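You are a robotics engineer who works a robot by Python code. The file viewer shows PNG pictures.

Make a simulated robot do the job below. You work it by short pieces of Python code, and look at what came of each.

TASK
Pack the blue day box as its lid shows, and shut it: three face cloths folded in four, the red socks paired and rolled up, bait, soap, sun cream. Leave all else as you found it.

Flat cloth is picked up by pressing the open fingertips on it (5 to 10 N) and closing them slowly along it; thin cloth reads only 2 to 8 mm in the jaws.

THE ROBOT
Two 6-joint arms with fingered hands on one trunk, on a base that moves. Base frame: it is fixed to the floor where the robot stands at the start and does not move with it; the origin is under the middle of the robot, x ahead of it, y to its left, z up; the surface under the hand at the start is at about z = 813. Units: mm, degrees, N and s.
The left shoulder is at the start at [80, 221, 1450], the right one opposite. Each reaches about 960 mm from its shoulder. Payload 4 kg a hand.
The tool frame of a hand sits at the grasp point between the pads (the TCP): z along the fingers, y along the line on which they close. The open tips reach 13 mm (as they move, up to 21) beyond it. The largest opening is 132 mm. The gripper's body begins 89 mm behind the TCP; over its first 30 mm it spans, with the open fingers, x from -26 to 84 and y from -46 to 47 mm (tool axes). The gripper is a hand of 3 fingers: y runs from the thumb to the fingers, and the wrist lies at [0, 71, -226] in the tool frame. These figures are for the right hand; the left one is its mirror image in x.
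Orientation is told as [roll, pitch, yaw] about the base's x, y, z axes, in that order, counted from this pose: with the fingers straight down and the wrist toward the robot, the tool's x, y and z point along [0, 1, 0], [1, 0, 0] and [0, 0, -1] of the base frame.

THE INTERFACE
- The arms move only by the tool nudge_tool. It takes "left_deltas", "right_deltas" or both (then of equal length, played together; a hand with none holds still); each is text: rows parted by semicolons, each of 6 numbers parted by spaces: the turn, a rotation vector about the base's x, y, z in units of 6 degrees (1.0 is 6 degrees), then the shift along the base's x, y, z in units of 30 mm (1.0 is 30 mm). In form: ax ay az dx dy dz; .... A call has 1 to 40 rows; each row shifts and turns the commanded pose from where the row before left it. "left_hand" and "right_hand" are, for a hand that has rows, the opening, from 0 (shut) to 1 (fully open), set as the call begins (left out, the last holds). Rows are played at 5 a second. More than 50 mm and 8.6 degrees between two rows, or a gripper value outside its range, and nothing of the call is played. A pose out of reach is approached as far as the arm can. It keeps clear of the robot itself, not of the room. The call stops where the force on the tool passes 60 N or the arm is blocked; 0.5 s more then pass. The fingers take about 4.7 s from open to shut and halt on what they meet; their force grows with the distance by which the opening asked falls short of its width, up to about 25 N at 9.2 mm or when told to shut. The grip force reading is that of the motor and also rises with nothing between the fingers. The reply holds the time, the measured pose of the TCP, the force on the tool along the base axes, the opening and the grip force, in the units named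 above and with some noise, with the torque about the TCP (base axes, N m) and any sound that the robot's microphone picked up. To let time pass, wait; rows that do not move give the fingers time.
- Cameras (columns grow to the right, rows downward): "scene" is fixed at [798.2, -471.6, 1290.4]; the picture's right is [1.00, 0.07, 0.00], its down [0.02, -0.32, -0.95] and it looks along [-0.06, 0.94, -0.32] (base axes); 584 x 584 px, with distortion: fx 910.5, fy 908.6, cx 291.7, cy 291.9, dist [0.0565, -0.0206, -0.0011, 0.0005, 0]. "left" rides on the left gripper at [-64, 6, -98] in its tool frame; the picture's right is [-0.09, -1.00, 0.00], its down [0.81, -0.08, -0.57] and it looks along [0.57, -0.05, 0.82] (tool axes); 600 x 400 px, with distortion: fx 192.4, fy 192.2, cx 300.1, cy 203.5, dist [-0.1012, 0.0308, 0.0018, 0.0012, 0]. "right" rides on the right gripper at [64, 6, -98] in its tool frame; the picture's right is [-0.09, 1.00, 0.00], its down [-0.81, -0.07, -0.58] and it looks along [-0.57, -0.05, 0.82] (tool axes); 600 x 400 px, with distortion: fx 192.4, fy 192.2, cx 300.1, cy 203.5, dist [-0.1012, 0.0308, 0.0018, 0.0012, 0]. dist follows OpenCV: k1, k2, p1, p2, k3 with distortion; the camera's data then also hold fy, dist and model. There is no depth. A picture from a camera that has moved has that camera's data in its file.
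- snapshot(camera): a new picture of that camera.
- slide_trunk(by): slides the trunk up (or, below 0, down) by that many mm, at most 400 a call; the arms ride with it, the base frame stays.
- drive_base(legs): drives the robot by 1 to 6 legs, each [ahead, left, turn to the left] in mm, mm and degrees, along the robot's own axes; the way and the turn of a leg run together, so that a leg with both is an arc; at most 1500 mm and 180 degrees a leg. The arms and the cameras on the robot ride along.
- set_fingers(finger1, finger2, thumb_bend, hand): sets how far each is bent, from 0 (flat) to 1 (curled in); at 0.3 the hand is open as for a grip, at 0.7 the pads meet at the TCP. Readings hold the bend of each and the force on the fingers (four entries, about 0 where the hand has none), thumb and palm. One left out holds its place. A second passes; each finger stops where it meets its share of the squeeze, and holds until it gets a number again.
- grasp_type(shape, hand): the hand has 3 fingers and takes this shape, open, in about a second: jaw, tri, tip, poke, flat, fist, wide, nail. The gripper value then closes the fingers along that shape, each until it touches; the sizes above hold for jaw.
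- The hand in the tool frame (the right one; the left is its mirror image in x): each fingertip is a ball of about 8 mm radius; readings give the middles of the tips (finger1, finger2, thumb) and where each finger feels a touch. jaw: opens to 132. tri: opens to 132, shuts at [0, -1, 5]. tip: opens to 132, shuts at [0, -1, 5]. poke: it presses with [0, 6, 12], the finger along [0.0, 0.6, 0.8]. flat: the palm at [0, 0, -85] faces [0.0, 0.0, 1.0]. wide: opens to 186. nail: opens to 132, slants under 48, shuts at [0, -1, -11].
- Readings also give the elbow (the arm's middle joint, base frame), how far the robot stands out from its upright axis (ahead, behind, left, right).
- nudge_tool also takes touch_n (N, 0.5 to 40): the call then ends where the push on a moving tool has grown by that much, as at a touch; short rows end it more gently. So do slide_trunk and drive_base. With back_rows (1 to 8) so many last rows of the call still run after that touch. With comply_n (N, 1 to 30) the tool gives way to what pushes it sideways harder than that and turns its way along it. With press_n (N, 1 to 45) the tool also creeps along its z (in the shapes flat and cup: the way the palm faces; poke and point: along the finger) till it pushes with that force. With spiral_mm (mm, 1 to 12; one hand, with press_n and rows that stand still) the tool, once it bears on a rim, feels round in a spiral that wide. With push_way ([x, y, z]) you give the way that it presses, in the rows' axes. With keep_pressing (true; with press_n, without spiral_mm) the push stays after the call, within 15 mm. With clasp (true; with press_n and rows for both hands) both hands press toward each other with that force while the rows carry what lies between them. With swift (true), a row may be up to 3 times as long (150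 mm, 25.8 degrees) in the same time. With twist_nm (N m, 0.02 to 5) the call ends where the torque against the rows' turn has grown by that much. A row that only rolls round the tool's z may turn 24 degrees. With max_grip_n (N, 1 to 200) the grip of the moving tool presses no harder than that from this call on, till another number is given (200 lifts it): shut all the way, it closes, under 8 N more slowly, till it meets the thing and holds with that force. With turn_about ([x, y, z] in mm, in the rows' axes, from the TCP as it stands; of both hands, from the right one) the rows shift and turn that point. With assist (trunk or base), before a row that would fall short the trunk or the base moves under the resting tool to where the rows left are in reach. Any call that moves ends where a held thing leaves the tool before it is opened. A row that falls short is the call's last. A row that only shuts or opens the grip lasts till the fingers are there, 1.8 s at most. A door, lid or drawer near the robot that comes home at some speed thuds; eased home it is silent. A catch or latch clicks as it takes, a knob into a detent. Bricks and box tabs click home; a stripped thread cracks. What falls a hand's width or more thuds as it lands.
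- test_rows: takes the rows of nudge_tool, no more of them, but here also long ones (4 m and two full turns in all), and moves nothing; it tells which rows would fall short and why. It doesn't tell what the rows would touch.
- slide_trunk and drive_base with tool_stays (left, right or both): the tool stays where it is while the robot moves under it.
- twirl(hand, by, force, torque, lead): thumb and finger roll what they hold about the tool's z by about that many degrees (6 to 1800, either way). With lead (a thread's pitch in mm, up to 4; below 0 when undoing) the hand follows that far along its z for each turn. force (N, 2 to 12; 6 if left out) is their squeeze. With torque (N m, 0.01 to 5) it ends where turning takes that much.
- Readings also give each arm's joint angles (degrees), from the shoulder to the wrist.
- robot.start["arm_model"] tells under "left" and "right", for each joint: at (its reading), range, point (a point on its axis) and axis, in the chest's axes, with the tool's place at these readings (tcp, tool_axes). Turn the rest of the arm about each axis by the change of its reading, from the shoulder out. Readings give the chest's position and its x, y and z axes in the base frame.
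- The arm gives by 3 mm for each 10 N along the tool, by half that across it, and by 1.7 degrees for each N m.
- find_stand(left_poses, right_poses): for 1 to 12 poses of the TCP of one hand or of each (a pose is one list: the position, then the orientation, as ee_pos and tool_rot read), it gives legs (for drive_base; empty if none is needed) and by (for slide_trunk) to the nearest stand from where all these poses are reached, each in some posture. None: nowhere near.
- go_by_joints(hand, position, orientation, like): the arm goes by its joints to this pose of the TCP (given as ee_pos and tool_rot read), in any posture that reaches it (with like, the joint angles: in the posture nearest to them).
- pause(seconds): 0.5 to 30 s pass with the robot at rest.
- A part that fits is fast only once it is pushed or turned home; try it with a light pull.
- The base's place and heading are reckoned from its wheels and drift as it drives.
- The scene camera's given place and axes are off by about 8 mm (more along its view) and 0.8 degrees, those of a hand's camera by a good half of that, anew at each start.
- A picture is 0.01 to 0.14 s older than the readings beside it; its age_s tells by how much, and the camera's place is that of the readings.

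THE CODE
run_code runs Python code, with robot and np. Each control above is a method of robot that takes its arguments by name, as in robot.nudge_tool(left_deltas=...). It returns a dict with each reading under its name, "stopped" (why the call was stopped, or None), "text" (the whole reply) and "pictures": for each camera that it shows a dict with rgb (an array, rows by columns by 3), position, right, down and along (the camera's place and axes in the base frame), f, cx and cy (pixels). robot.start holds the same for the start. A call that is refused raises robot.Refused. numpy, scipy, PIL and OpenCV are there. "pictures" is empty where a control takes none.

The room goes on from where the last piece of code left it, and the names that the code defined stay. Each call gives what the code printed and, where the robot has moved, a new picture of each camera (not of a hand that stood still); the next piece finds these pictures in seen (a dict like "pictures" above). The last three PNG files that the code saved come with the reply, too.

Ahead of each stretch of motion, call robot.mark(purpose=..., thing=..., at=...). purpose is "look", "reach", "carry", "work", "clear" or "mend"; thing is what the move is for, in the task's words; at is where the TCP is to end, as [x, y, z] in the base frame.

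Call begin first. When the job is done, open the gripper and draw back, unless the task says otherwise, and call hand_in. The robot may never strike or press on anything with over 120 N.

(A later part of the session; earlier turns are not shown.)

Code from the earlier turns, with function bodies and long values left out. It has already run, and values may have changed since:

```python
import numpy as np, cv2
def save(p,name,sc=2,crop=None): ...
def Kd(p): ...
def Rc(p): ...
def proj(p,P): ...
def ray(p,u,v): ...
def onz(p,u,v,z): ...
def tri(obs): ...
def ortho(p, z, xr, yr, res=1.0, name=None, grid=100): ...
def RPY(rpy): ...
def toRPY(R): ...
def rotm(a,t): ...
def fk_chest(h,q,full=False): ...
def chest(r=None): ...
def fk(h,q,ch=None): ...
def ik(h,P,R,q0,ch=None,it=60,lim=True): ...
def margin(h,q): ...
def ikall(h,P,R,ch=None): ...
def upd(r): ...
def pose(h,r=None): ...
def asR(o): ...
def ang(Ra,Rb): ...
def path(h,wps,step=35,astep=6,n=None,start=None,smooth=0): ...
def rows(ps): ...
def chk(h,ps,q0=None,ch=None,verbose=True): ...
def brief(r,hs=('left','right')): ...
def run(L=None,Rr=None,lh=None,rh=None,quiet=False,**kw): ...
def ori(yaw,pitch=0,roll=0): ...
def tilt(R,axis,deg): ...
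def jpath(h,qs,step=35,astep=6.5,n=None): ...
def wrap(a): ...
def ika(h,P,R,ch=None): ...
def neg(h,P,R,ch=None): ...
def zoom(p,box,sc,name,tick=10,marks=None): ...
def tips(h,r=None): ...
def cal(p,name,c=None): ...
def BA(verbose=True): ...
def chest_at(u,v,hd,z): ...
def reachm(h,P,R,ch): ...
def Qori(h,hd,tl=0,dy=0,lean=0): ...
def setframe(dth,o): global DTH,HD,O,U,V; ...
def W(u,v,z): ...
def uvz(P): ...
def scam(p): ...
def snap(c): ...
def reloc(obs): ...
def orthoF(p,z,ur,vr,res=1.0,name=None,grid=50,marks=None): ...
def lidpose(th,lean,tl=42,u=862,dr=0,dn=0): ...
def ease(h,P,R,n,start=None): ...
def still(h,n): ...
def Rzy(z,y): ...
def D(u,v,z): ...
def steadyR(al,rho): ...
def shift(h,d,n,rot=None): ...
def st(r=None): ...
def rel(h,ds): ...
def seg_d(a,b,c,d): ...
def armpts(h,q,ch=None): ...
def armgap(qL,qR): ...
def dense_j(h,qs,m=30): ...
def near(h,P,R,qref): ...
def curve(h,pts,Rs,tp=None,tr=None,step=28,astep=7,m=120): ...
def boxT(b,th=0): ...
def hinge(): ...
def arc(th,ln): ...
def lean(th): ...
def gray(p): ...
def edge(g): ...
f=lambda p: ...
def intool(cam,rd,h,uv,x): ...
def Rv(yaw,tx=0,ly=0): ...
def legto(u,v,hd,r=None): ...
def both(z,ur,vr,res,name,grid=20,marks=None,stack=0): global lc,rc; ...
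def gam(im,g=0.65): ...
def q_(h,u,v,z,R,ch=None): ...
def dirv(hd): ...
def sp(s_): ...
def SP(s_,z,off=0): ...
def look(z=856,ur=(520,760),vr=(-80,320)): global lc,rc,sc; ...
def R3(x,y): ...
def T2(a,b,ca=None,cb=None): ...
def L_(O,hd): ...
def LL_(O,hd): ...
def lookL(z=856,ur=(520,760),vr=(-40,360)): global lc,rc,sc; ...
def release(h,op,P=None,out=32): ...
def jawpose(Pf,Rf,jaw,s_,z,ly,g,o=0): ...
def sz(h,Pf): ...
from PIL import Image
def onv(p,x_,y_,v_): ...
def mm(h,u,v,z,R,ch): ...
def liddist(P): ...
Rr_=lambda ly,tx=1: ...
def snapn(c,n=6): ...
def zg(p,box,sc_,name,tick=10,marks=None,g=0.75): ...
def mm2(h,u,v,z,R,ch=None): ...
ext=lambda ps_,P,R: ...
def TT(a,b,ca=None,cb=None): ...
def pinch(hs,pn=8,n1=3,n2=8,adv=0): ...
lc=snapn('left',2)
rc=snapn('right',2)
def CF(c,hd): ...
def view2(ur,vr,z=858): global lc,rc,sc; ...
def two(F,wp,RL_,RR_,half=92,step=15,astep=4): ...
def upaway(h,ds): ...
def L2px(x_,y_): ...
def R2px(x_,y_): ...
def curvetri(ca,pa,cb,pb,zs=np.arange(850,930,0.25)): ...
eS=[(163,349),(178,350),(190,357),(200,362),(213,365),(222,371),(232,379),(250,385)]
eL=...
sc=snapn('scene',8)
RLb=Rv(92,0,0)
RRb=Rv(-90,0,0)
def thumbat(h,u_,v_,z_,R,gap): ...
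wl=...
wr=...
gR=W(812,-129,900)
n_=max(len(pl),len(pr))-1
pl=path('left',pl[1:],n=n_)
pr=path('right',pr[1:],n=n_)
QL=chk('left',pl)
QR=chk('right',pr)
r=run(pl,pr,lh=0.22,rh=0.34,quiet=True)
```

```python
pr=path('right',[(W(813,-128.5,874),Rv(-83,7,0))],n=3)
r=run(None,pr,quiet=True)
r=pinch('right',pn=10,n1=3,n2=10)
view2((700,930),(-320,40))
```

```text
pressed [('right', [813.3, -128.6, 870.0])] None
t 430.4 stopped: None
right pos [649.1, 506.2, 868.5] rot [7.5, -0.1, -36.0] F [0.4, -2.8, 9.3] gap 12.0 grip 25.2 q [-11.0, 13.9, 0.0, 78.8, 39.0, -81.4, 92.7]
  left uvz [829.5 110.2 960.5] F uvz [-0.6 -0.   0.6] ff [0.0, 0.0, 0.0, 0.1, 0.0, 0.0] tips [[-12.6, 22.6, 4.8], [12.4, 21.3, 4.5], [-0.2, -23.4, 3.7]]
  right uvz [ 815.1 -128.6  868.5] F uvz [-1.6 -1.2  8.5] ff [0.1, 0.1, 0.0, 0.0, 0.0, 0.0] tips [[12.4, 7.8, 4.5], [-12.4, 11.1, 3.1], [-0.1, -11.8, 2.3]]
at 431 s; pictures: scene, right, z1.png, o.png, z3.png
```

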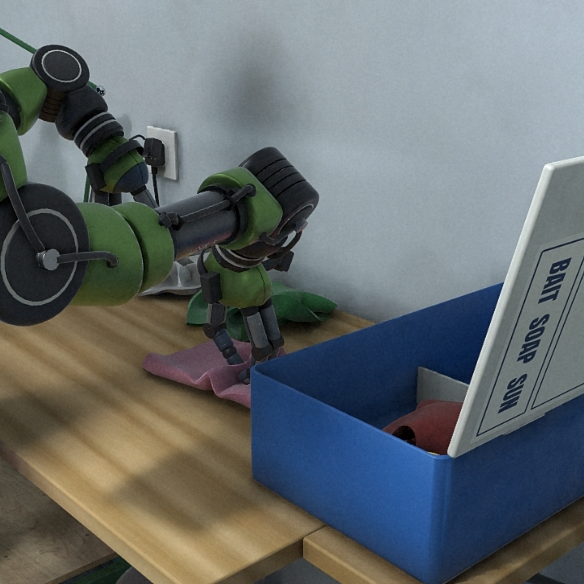

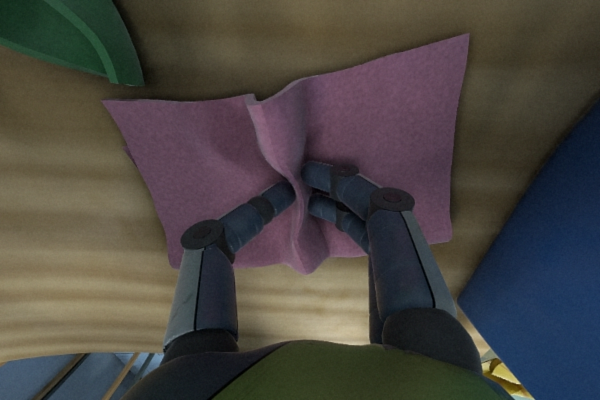

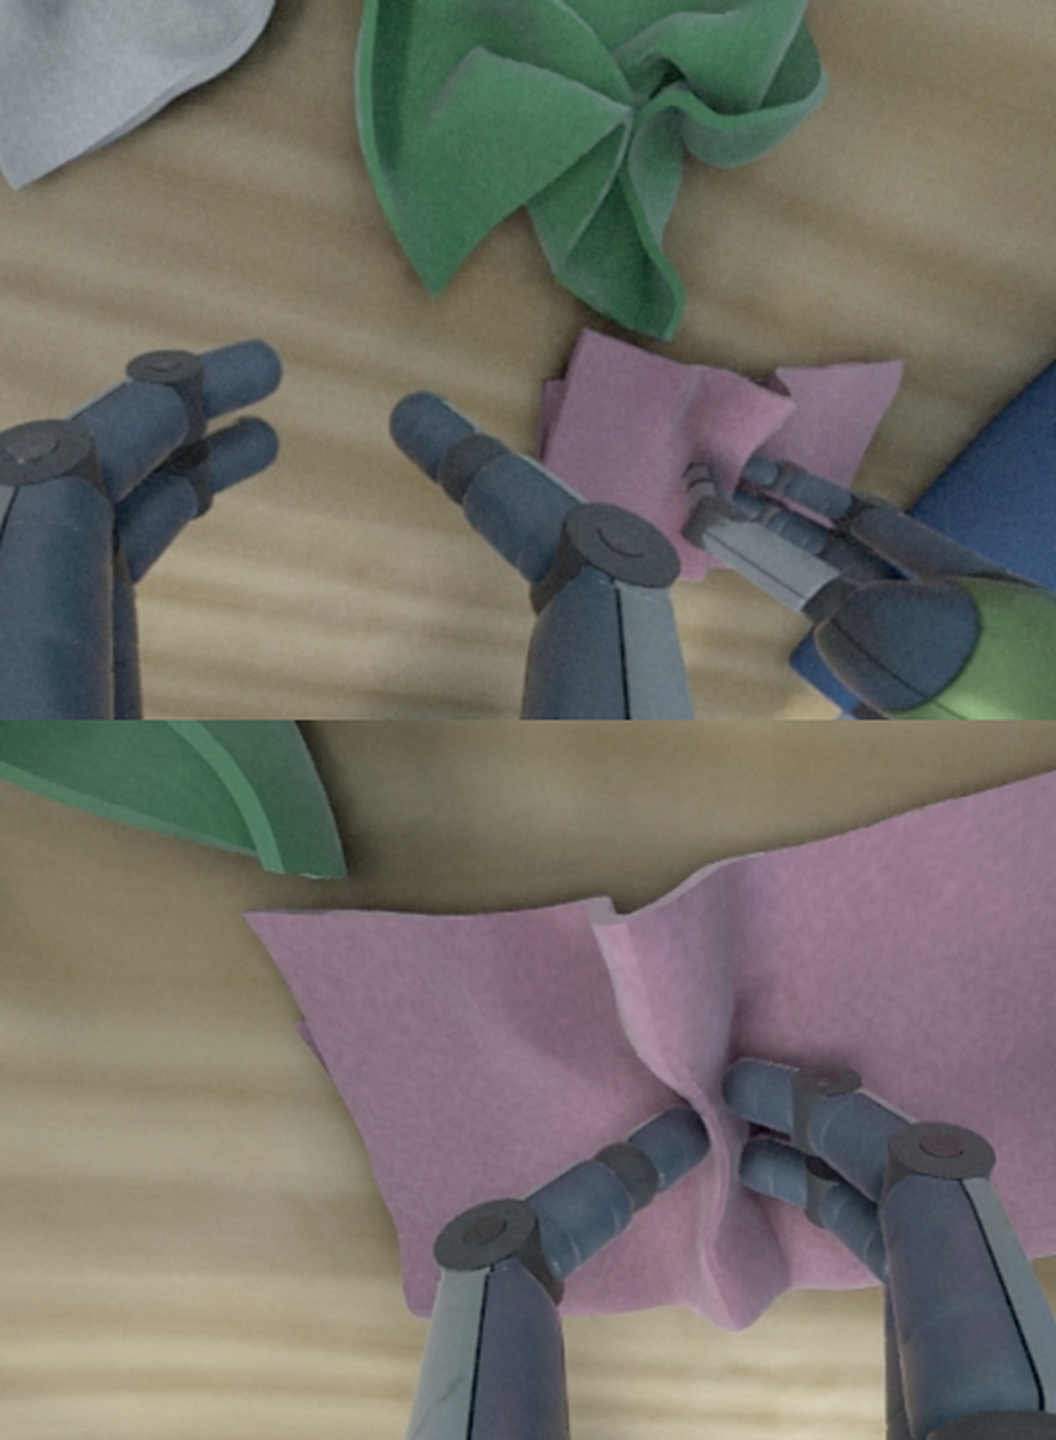

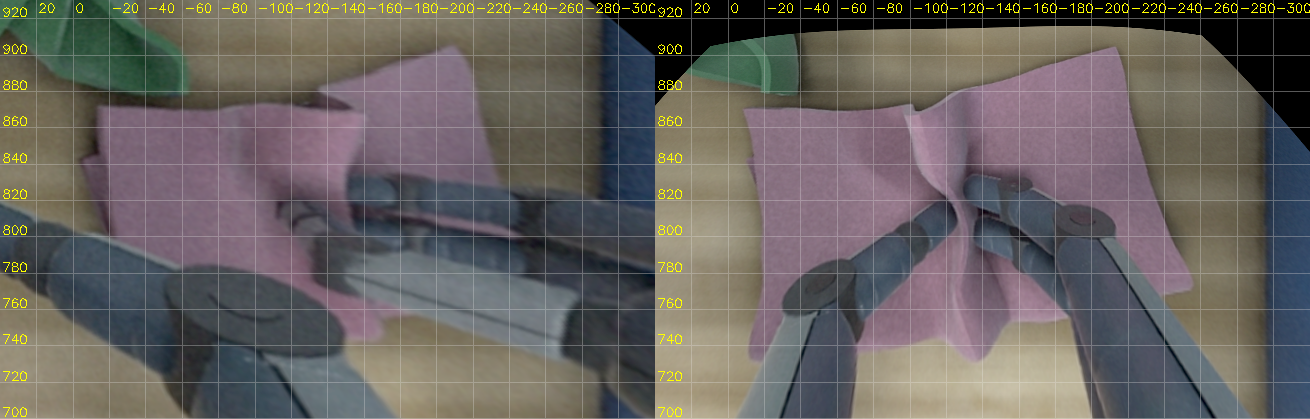

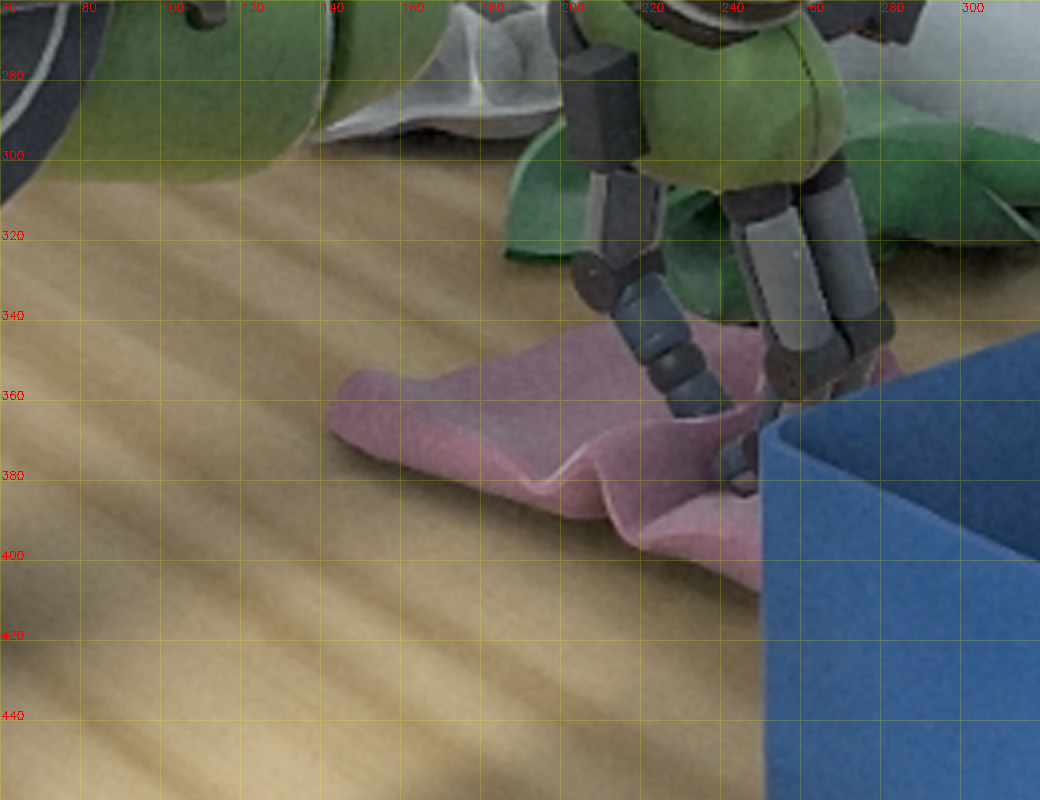

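```python
P_,R_=pose('right')
robot.mark(purpose='work',thing='pink face cloth (second fold)',at=W(813,-129,930).tolist())
pr=path('right',[(W(813,-129,930),Rv(-83,7,0))],n=5)
r=run(None,pr,quiet=True);print(r['stopped'],r['right_finger_gap']);st()
view2((700,930),(-320,40))
```

```text
None 11.5
  left uvz [830.  110.5 960.3] F uvz [-0.6  0.7  0.2] ff [0.0, 0.0, 0.0, 0.1, 0.1, 0.0] tips [[-12.6, 22.6, 4.8], [12.4, 21.3, 4.5], [-0.2, -23.4, 3.7]]
  right uvz [ 811.8 -129.1  924.6] F uvz [-0.5  0.1 -1.8] ff [0.0, 0.0, 0.1, 0.0, 0.0, 0.0] tips [[12.4, 7.8, 4.5], [-12.4, 10.3, 2.6], [-0.1, -11.8, 2.3]]
at 432 s; pictures: scene, right, z1.png, o.png, z3.png
```

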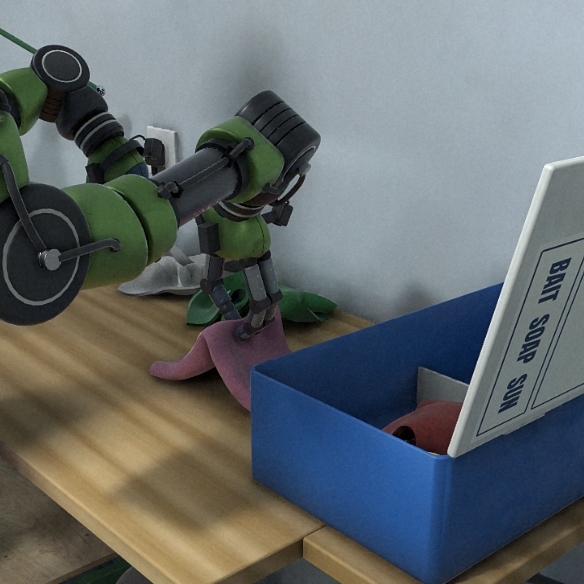

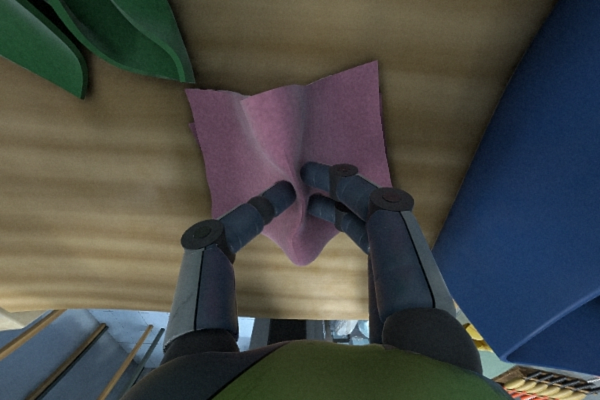

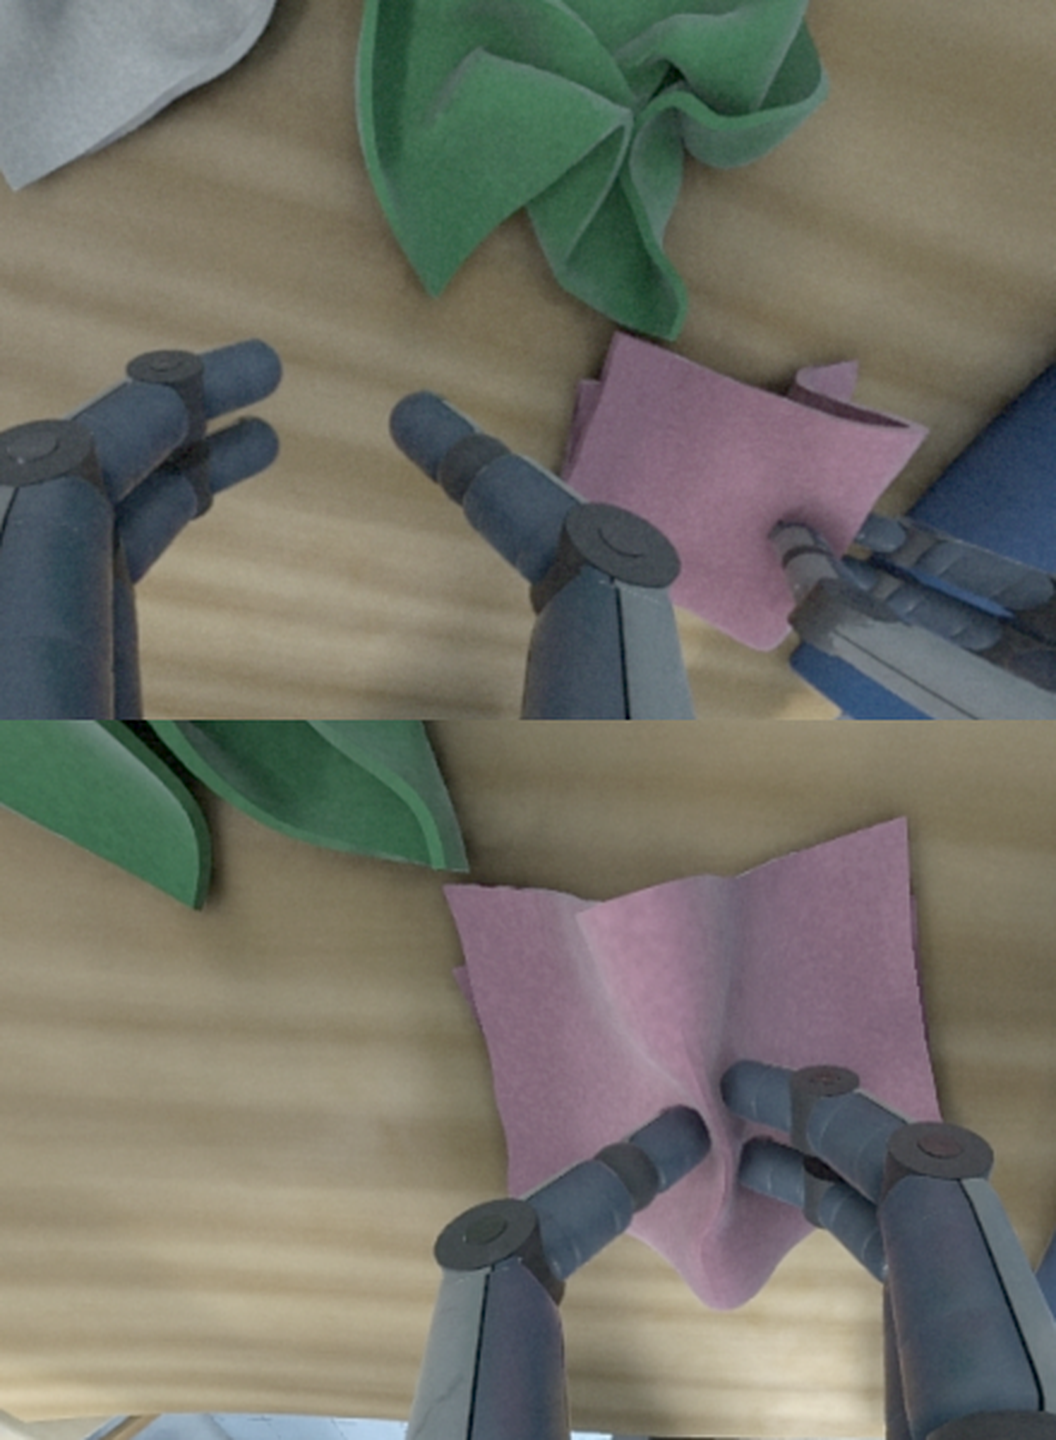

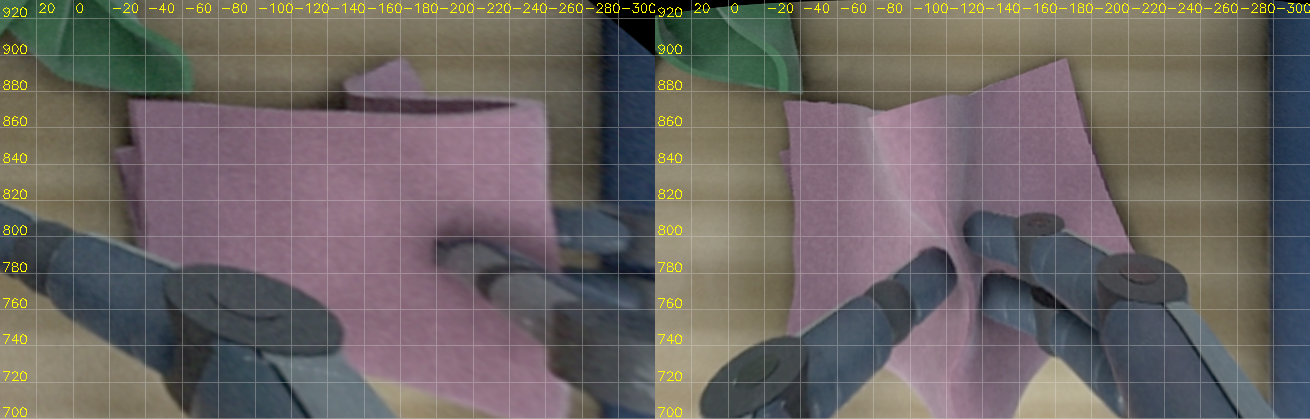

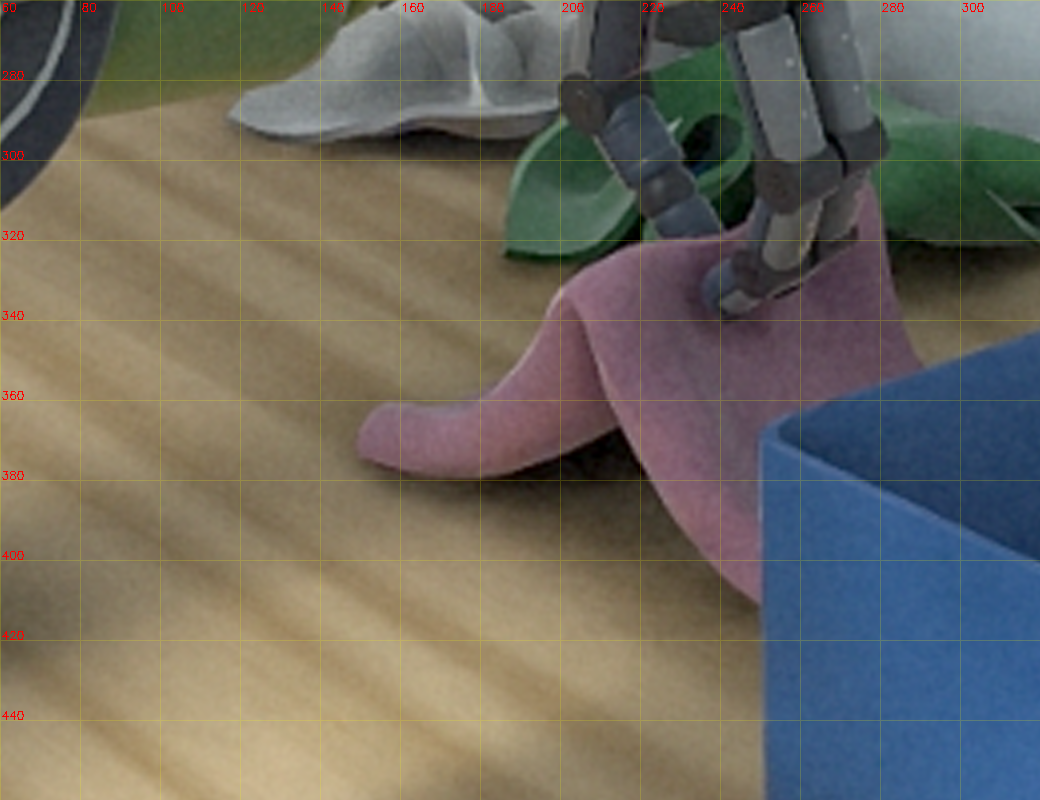

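```python
g=W(835,-150,1030)
robot.mark(purpose='carry',thing='pink face cloth',at=g.tolist())
pr=curve('right',[W(814,-130,975),g],[Rv(-88,10,0)],step=16)
chk('right',pr)
r=run(None,pr,quiet=True);print(r['stopped'],r['right_finger_gap']);st()
lc=snapn('left',2);rc=snapn('right',2);sc=snapn('scene',2)
zg(lc,(400,100,600,330),4.5,'z1.png',tick=20)
zg(sc,(180,180,380,380),5,'z3.png',tick=20)
zg(rc,(180,40,420,300),4,'z2.png',tick=20)
```

```text
right n 8 err 0.0 margin 17.0 maxdj 2.4 end q [ -8.4  18.1   0.   99.7  38.1 -98.  108.4]
None 11.2
  left uvz [830.  110.3 960.1] F uvz [-0.8  0.6  0.4] ff [0.0, 0.0, 0.0, 0.0, 0.1, 0.0] tips [[-12.6, 22.6, 4.8], [12.4, 21.3, 4.5], [-0.2, -23.4, 3.7]]
  right uvz [ 835.2 -150.2 1030.3] F uvz [-0.3  0.4 -1.4] ff [0.0, 0.0, 0.1, 0.0, 0.1, 0.0] tips [[12.4, 7.8, 4.5], [-12.4, 10.3, 2.6], [-0.1, -11.8, 2.3]]
at 437 s; pictures: scene, right, z1.png, z3.png, z2.png
```

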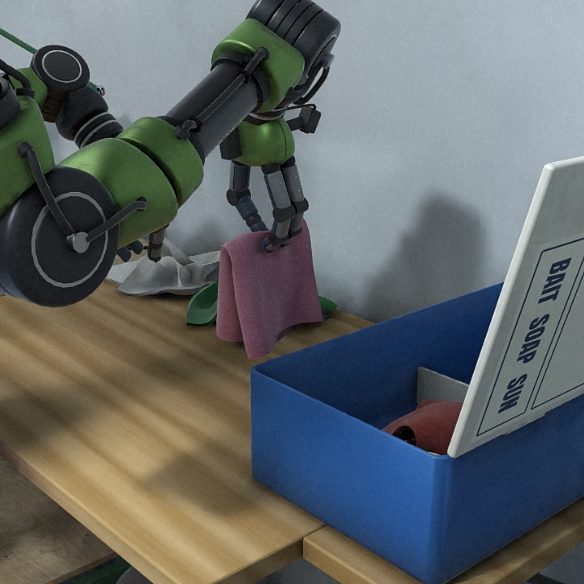

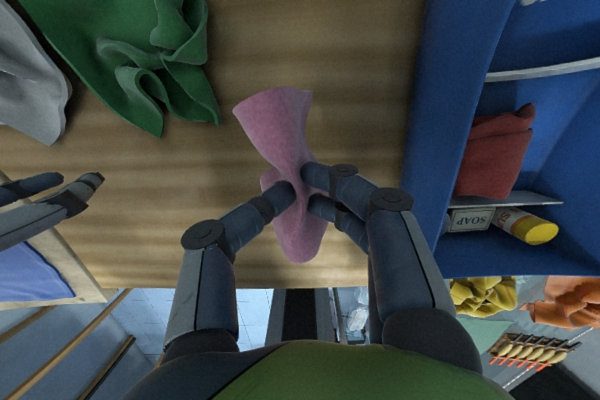

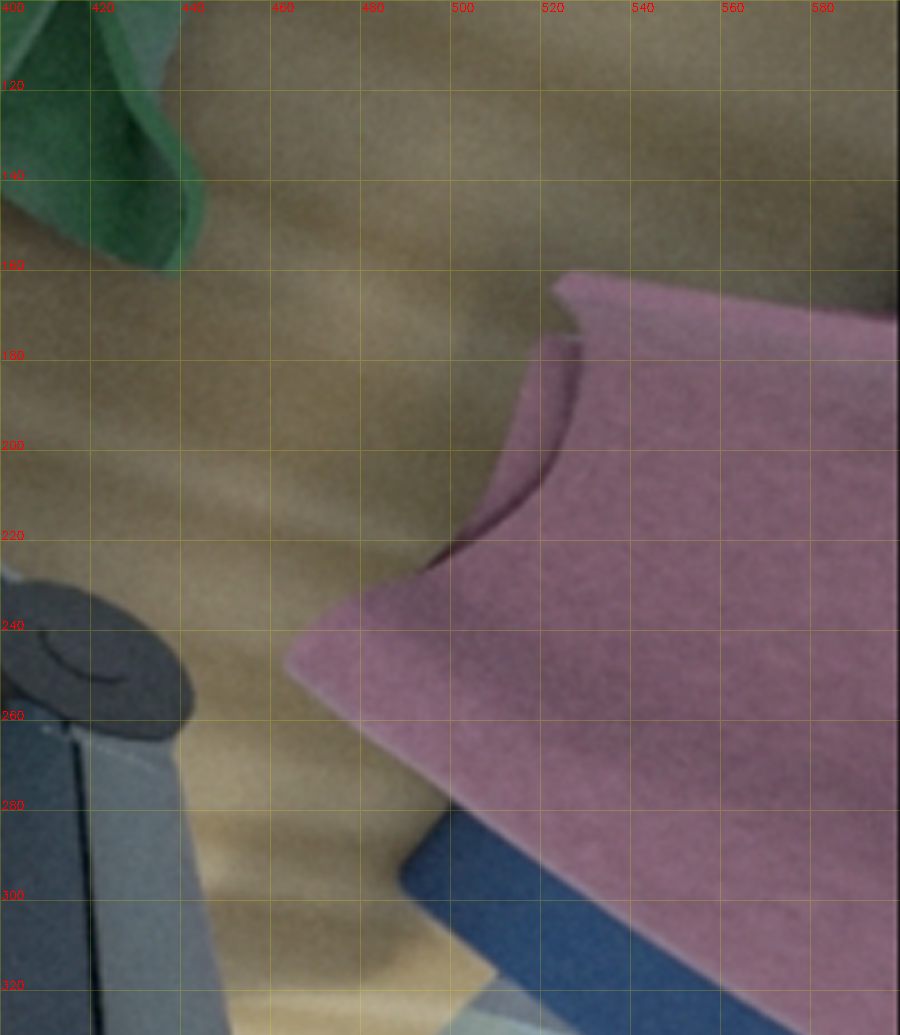

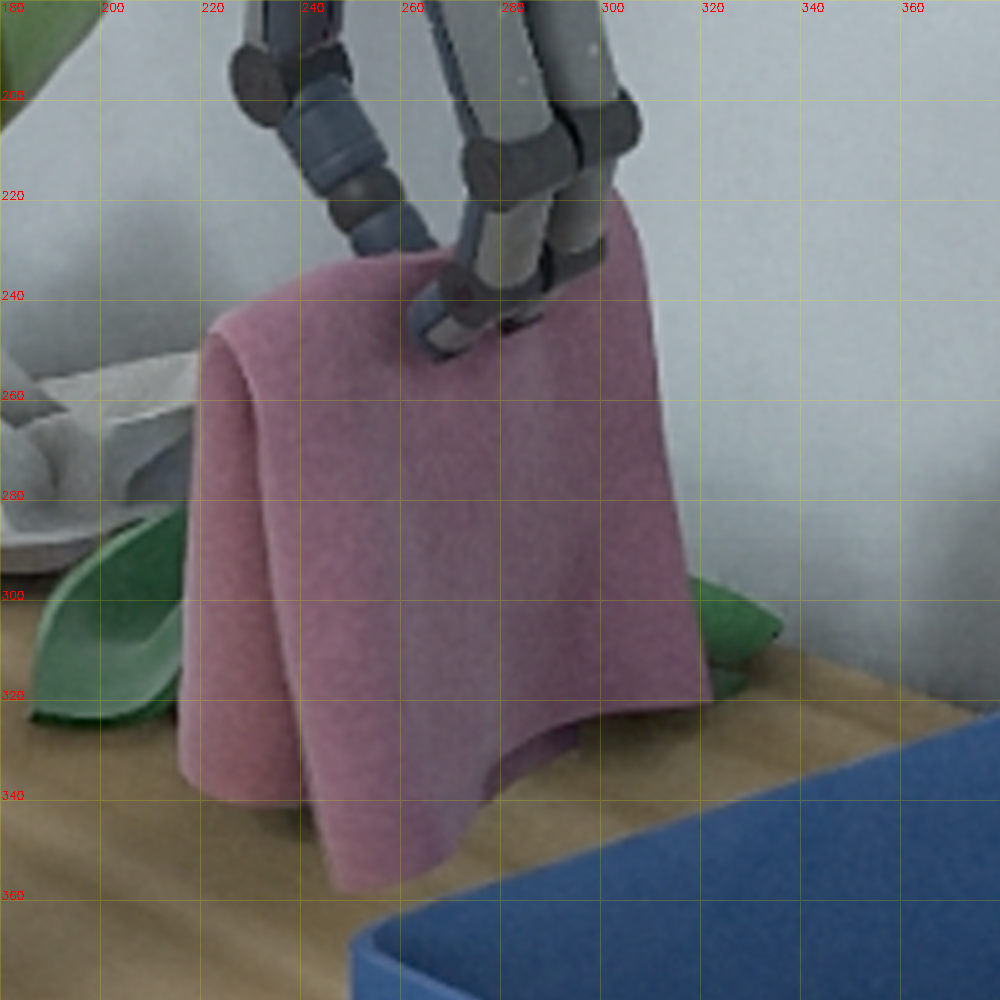

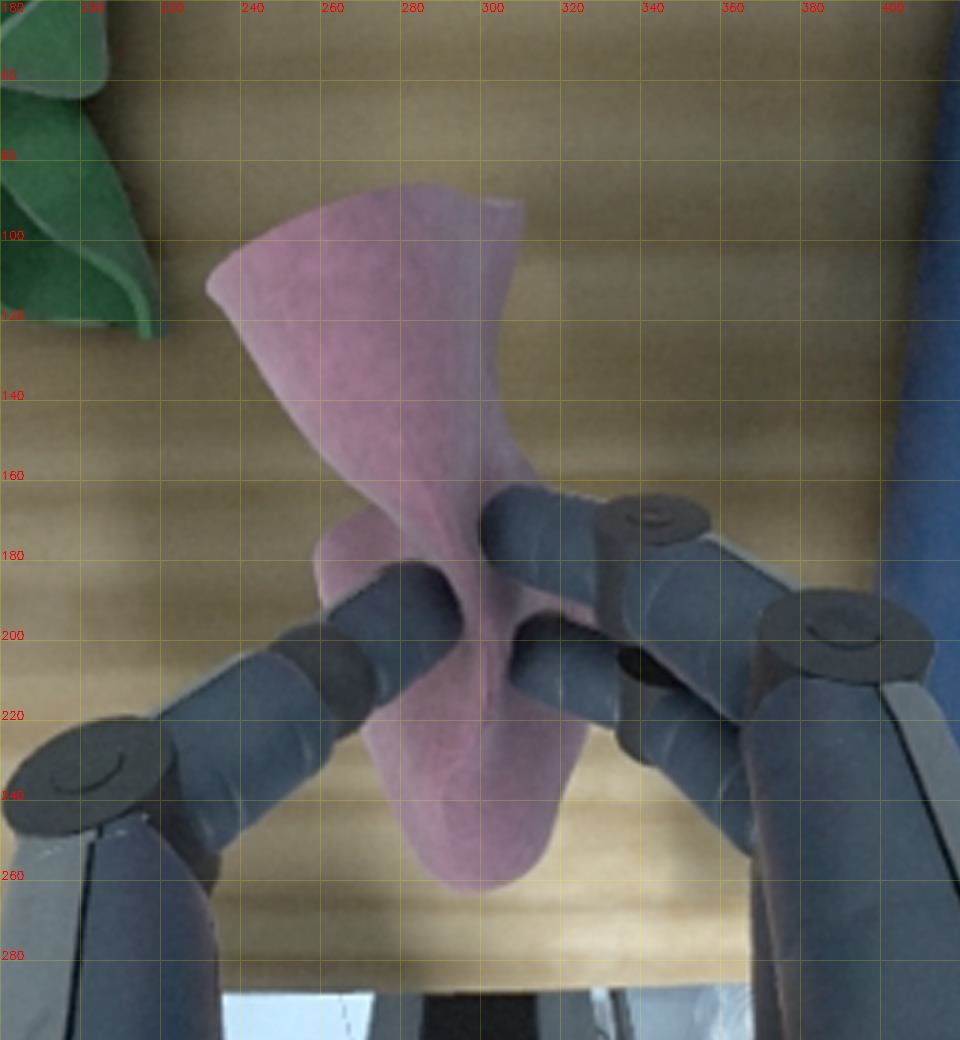

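```python
print('thumb half near-bottom',T2((218,336),(463,247),sc,lc),' far corner',uvz(onz(lc,523,164,915)))
print('finger half near-bottom',onv(sc,249,357,-170),' far corner',T2((322,320),(310,91),sc,rc))
g=W(985,-335,1120)
pr=curve('right',[W(880,-205,1090),W(940,-275,1120),g],[Rv(-92,14,8),Rv(-90,14,18)],step=22,astep=4)
Q=chk('right',pr);print([round(margin('right',q)) for q in Q])
robot.mark(purpose='carry',thing='pink face cloth',at=W(992,-385,882).tolist())
r=run(None,pr,quiet=True);print(r['stopped'],r['right_finger_gap']);st()
lc=snapn('left',2);rc=snapn('right',2);sc=snapn('scene',2)
zg(sc,(400,110,584,320),5,'z3.png',tick=20)
pts=[W(u_,v_,899) for u_ in(914,) for v_ in np.linspace(-525,-310,9)]+[W(u_,-307,965) for u_ in np.linspace(880,1080,9)]+[W(1080,v_,965) for v_ in np.linspace(-530,-305,9)]+[W(1077,v_,851) for v_ in np.linspace(-527,-310,9)]
zg(rc,(100,0,500,300),3,'z2.png',tick=20,marks=proj(rc,pts))
```

```text
thumb half near-bottom (array([ 795.3, -105.3,  906.1]), [1.0, 1.0])  far corner [ 896.1 -100.3  915. ]
finger half near-bottom [ 790.3 -170.   901.3]  far corner (array([ 906.1, -164.1,  915.4]), [1.9, 1.9])
right n 13 err 0.0 margin 8.0 maxdj 3.4 end q [   4.7   41.3    0.    78.2   23.1 -104.8   94.8]
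[17, 15, 13, 12, 11, 10, 10, 9, 8, 8, 8, 9, 9, 10]
None 11.2
  left uvz [829.9 110.1 960.2] F uvz [-0.7  0.7  0.3] ff [0.0, 0.0, 0.1, 0.0, 0.1, 0.0] tips [[-12.6, 22.6, 4.8], [12.4, 21.3, 4.5], [-0.2, -23.4, 3.7]]
  right uvz [ 985.  -335.  1119.5] F uvz [ 0.6  2.1 -0.5] ff [0.1, 0.1, 0.0, 0.0, 0.1, 0.0] tips [[12.4, 7.8, 4.5], [-11.9, 11.4, 4.3], [-0.3, -10.9, 1.1]]
at 444 s; pictures: scene, right, z3.png, z2.png
```

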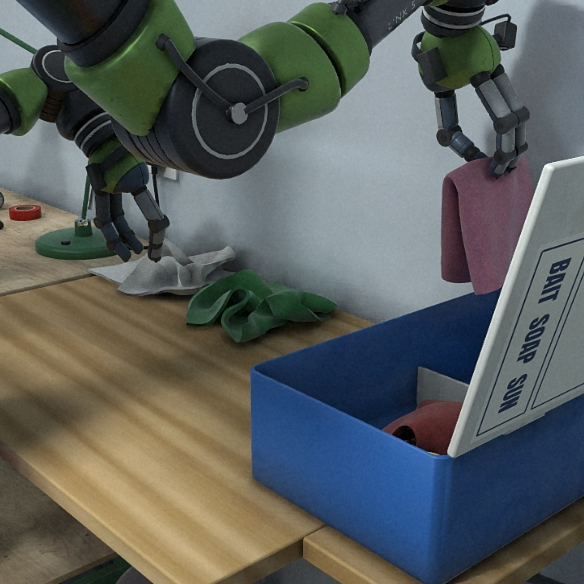

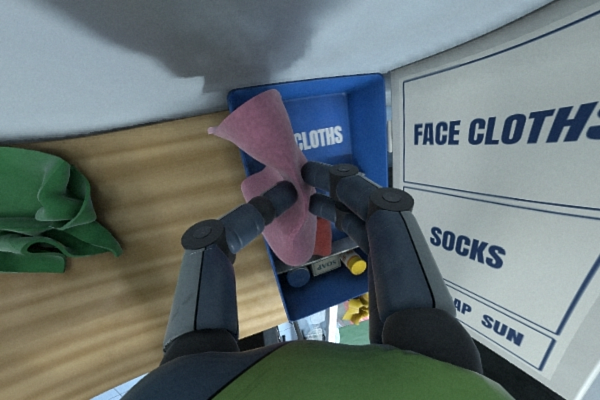

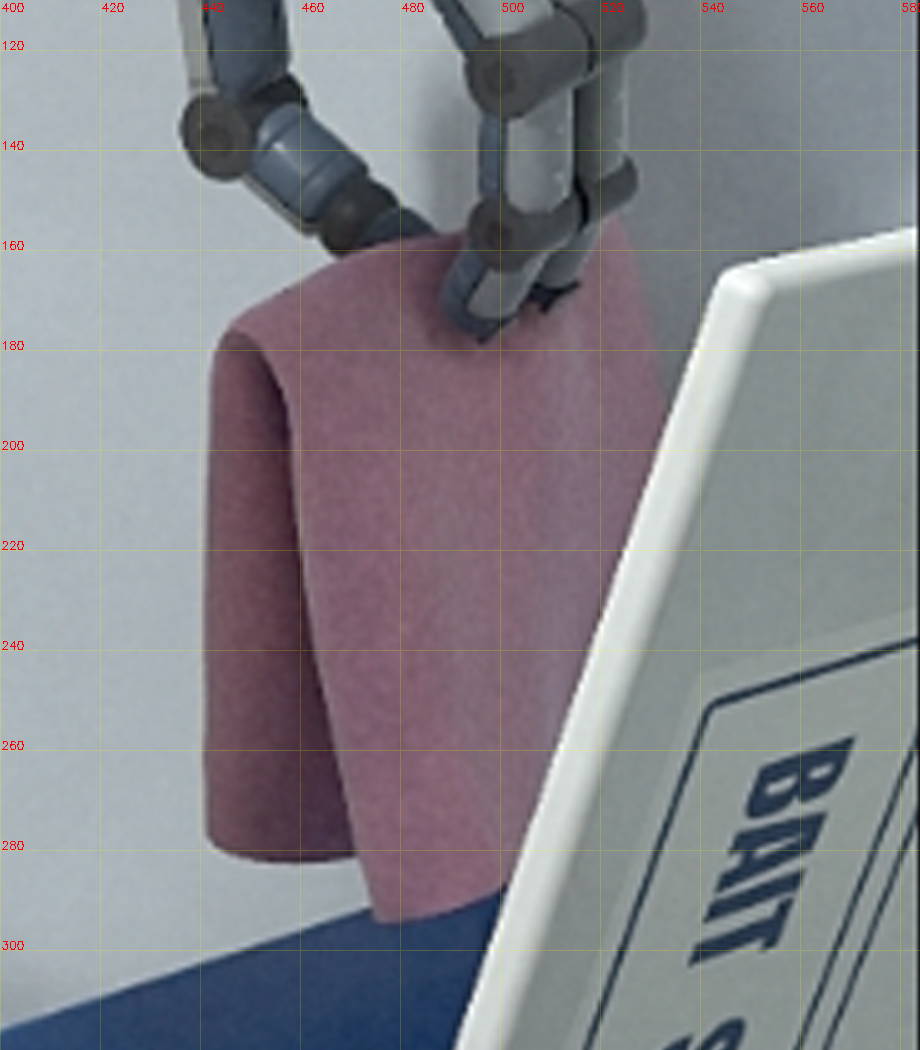

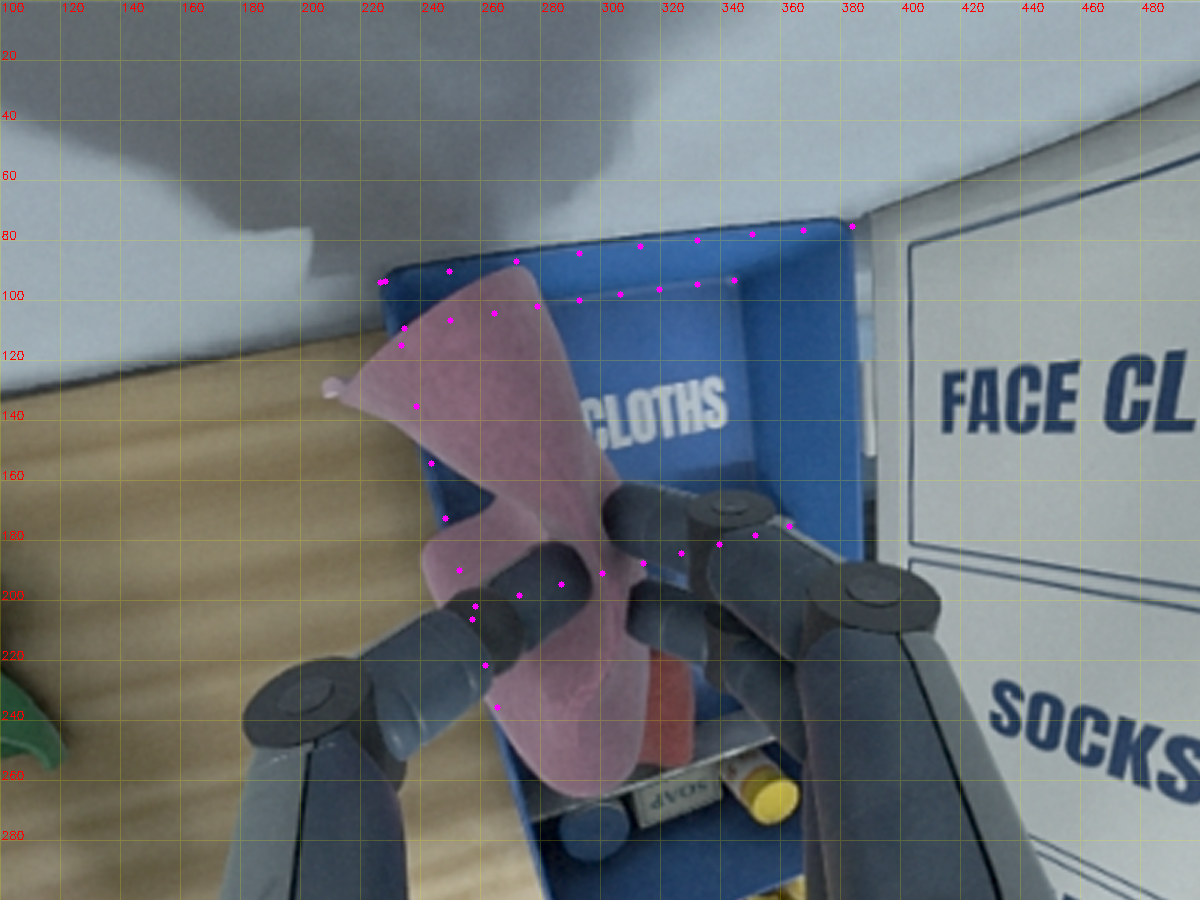

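```python
print(T2((442,278),(241,185),sc,rc))
wp=[W(985,-285,1105),W(985,-262,1062),W(985,-300,1028),W(985,-358,990),W(986,-396,938)]
pr=curve('right',wp,[Rv(-90,13,4),Rv(-90,12,2),Rv(-90,13,8)],tr=[0,.3,.55,1],step=17,astep=4)
Q=chk('right',pr);print([round(margin('right',q)) for q in Q],[round(liddist(armpts('right',q)['wr'])) for q in Q])
r=run(None,pr,quiet=True);print(r['stopped'],r['right_finger_gap']);st()
lc=snapn('left',2);rc=snapn('right',2);sc=snapn('scene',2)
zg(sc,(380,220,540,380),6,'z3.png',tick=20)
zg(rc,(60,0,460,300),3,'z2.png',tick=20,marks=proj(rc,pts))
```

```text
(array([ 970.3, -293.5,  985.5]), [0.7, 0.7])
right n 18 err 0.0 margin 10.4 maxdj 3.1 end q [ 14.3  39.2   0.   50.6  33.9 -84.9  73.7]
[10, 11, 12, 13, 15, 16, 18, 20, 20, 20, 20, 21, 21, 22, 23, 24, 26, 28, 30] [302, 307, 309, 308, 302, 294, 288, 278, 261, 244, 227, 215, 202, 190, 178, 168, 158, 149, 141]
None 11.2
  left uvz [829.9 109.8 960.2] F uvz [-0.8  0.6  0.3] ff [0.0, 0.0, 0.1, 0.1, 0.0, 0.0] tips [[-12.6, 22.6, 4.8], [12.4, 21.3, 4.5], [-0.2, -23.4, 3.7]]
  right uvz [ 985.7 -396.2  937.9] F uvz [ 0.5  1.8 -1.1] ff [0.0, 0.1, 0.0, 0.1, 0.0, 0.1] tips [[12.4, 7.8, 4.5], [-12.2, 10.3, 3.3], [-0.2, -11.7, 2.6]]
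at 448 s; pictures: scene, right, z3.png, z2.png
```

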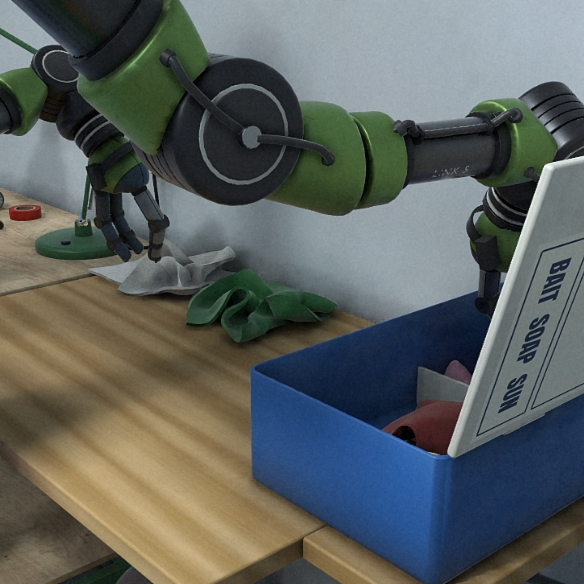

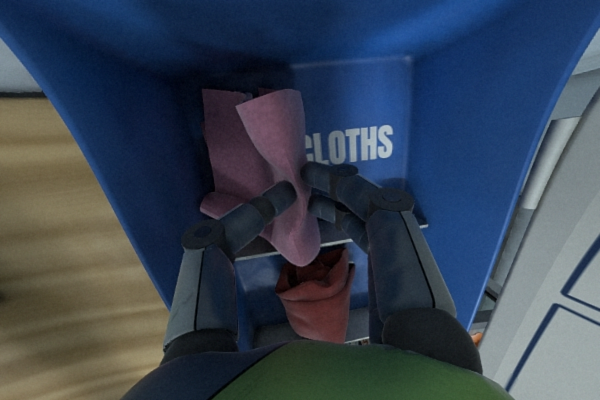

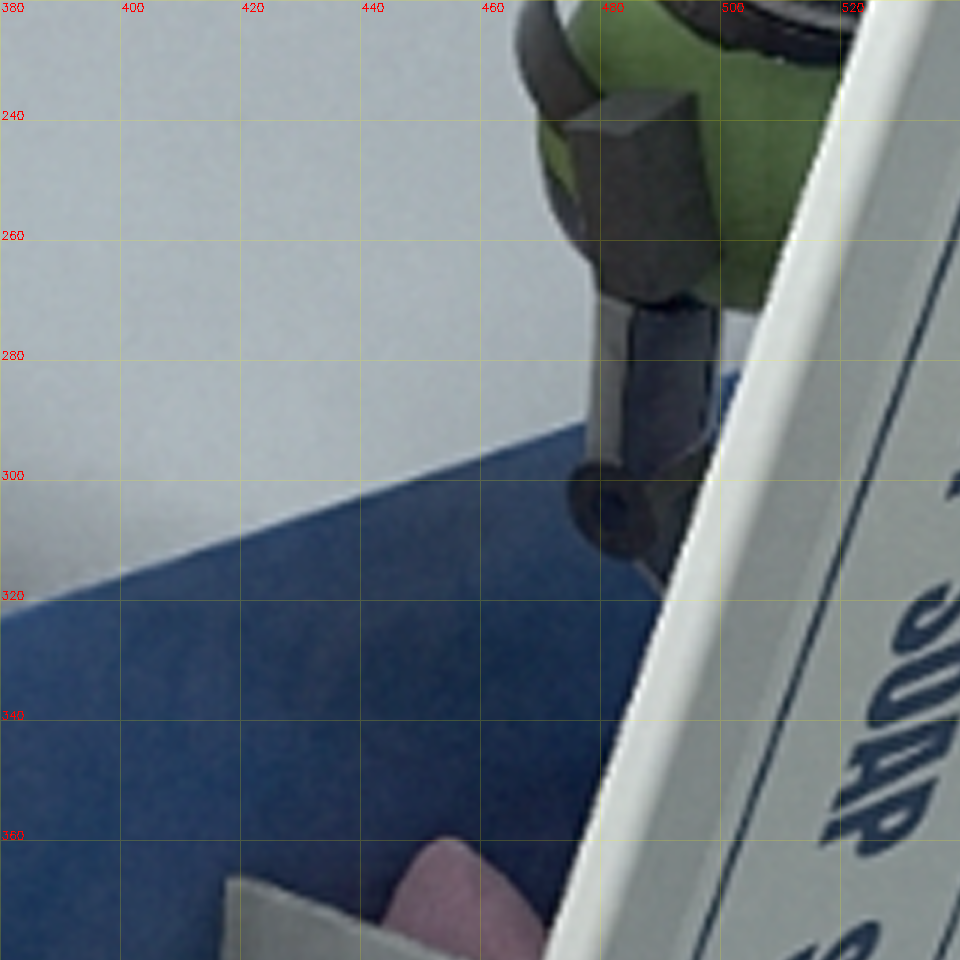

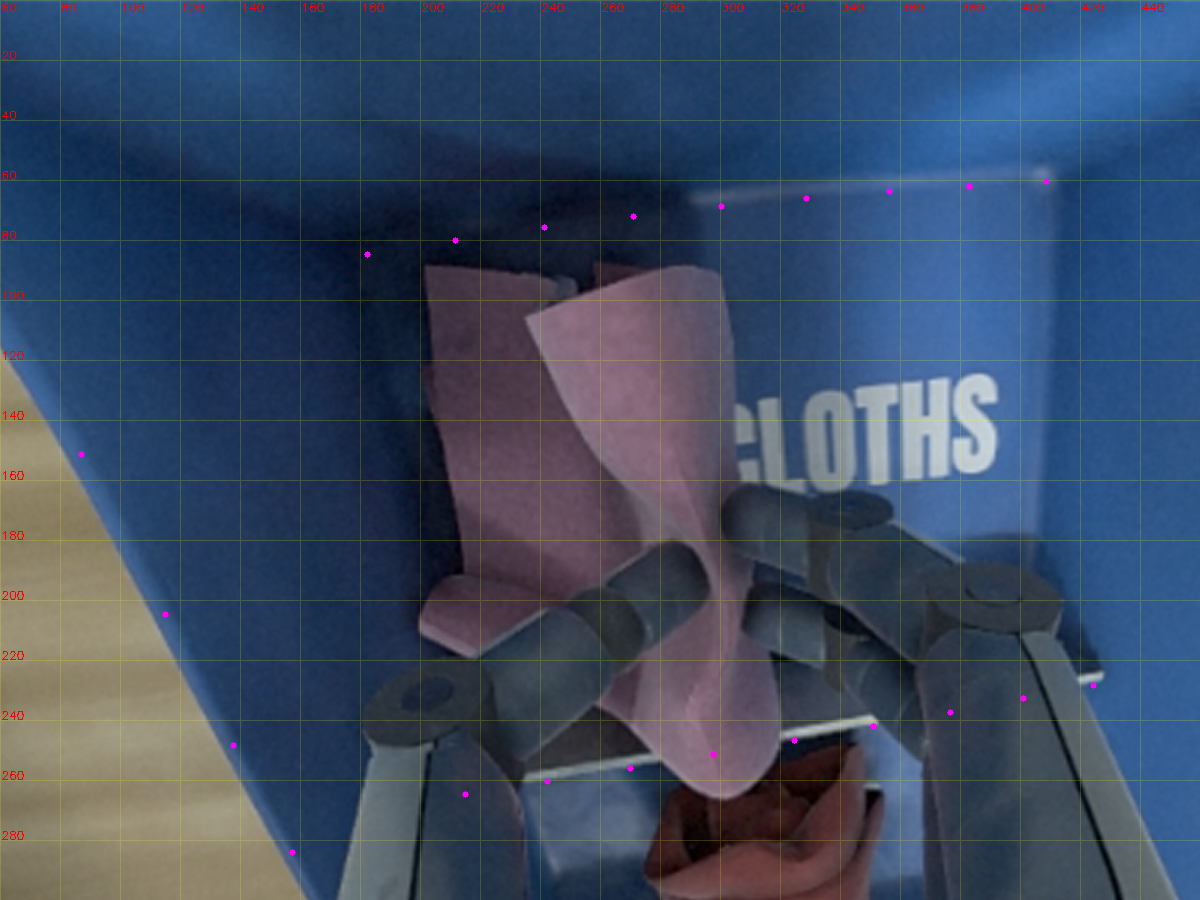

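```python
print(uvz(onz(rc,202,88,857)),uvz(onz(rc,258,88,855)),T2((455,360),(201,207),sc,rc))
wp=[W(987,-440,918),W(988,-474,898)]
pr=curve('right',wp,[Rv(-90,13,18)],step=12,astep=3)
Q=chk('right',pr);print([round(margin('right',q)) for q in Q],[round(liddist(armpts('right',q)['wr'])) for q in Q])
r=run(None,pr,quiet=True);print(r['stopped'],r['right_finger_gap']);st()
def viewbox(z=860):
    global rc
    rc=snapn('right',4)
    zg(rc,(100,20,460,300),3.5,'z2.png',tick=20,g=0.6)
    a=orthoF(rc,z,(890,1100),(-550,-290),0.3,None,20);Image.fromarray((255*(a/255.)**0.6).astype(np.uint8)).save('o.png')
viewbox()
```

```text
[1070.5 -328.5  857. ] [1064.3 -377.4  855. ] (array([ 973. , -314.1,  892.9]), [1.3, 1.3])
right n 8 err 0.0 margin 29.9 maxdj 2.9 end q [ 17.6  44.    0.   35.6  25.4 -74.3  67.3]
[30, 31, 32, 33, 34, 35, 37, 36, 34] [140, 134, 129, 123, 118, 112, 106, 101, 96]
None 11.0
  left uvz [829.9 109.6 960.3] F uvz [-0.8  0.5  0.2] ff [0.0, 0.1, 0.0, 0.1, 0.0, 0.1] tips [[-12.6, 22.6, 4.8], [12.4, 21.3, 4.5], [-0.2, -23.4, 3.7]]
  right uvz [ 987.4 -473.5  897.9] F uvz [ 1.6  2.3 -0.3] ff [0.0, 0.0, 0.1, 0.1, 0.0, 0.1] tips [[12.4, 7.8, 4.5], [-12.6, 10.9, 4.2], [0.3, -10.8, 1.1]]
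at 450 s; pictures: scene, right, z2.png, o.png
```

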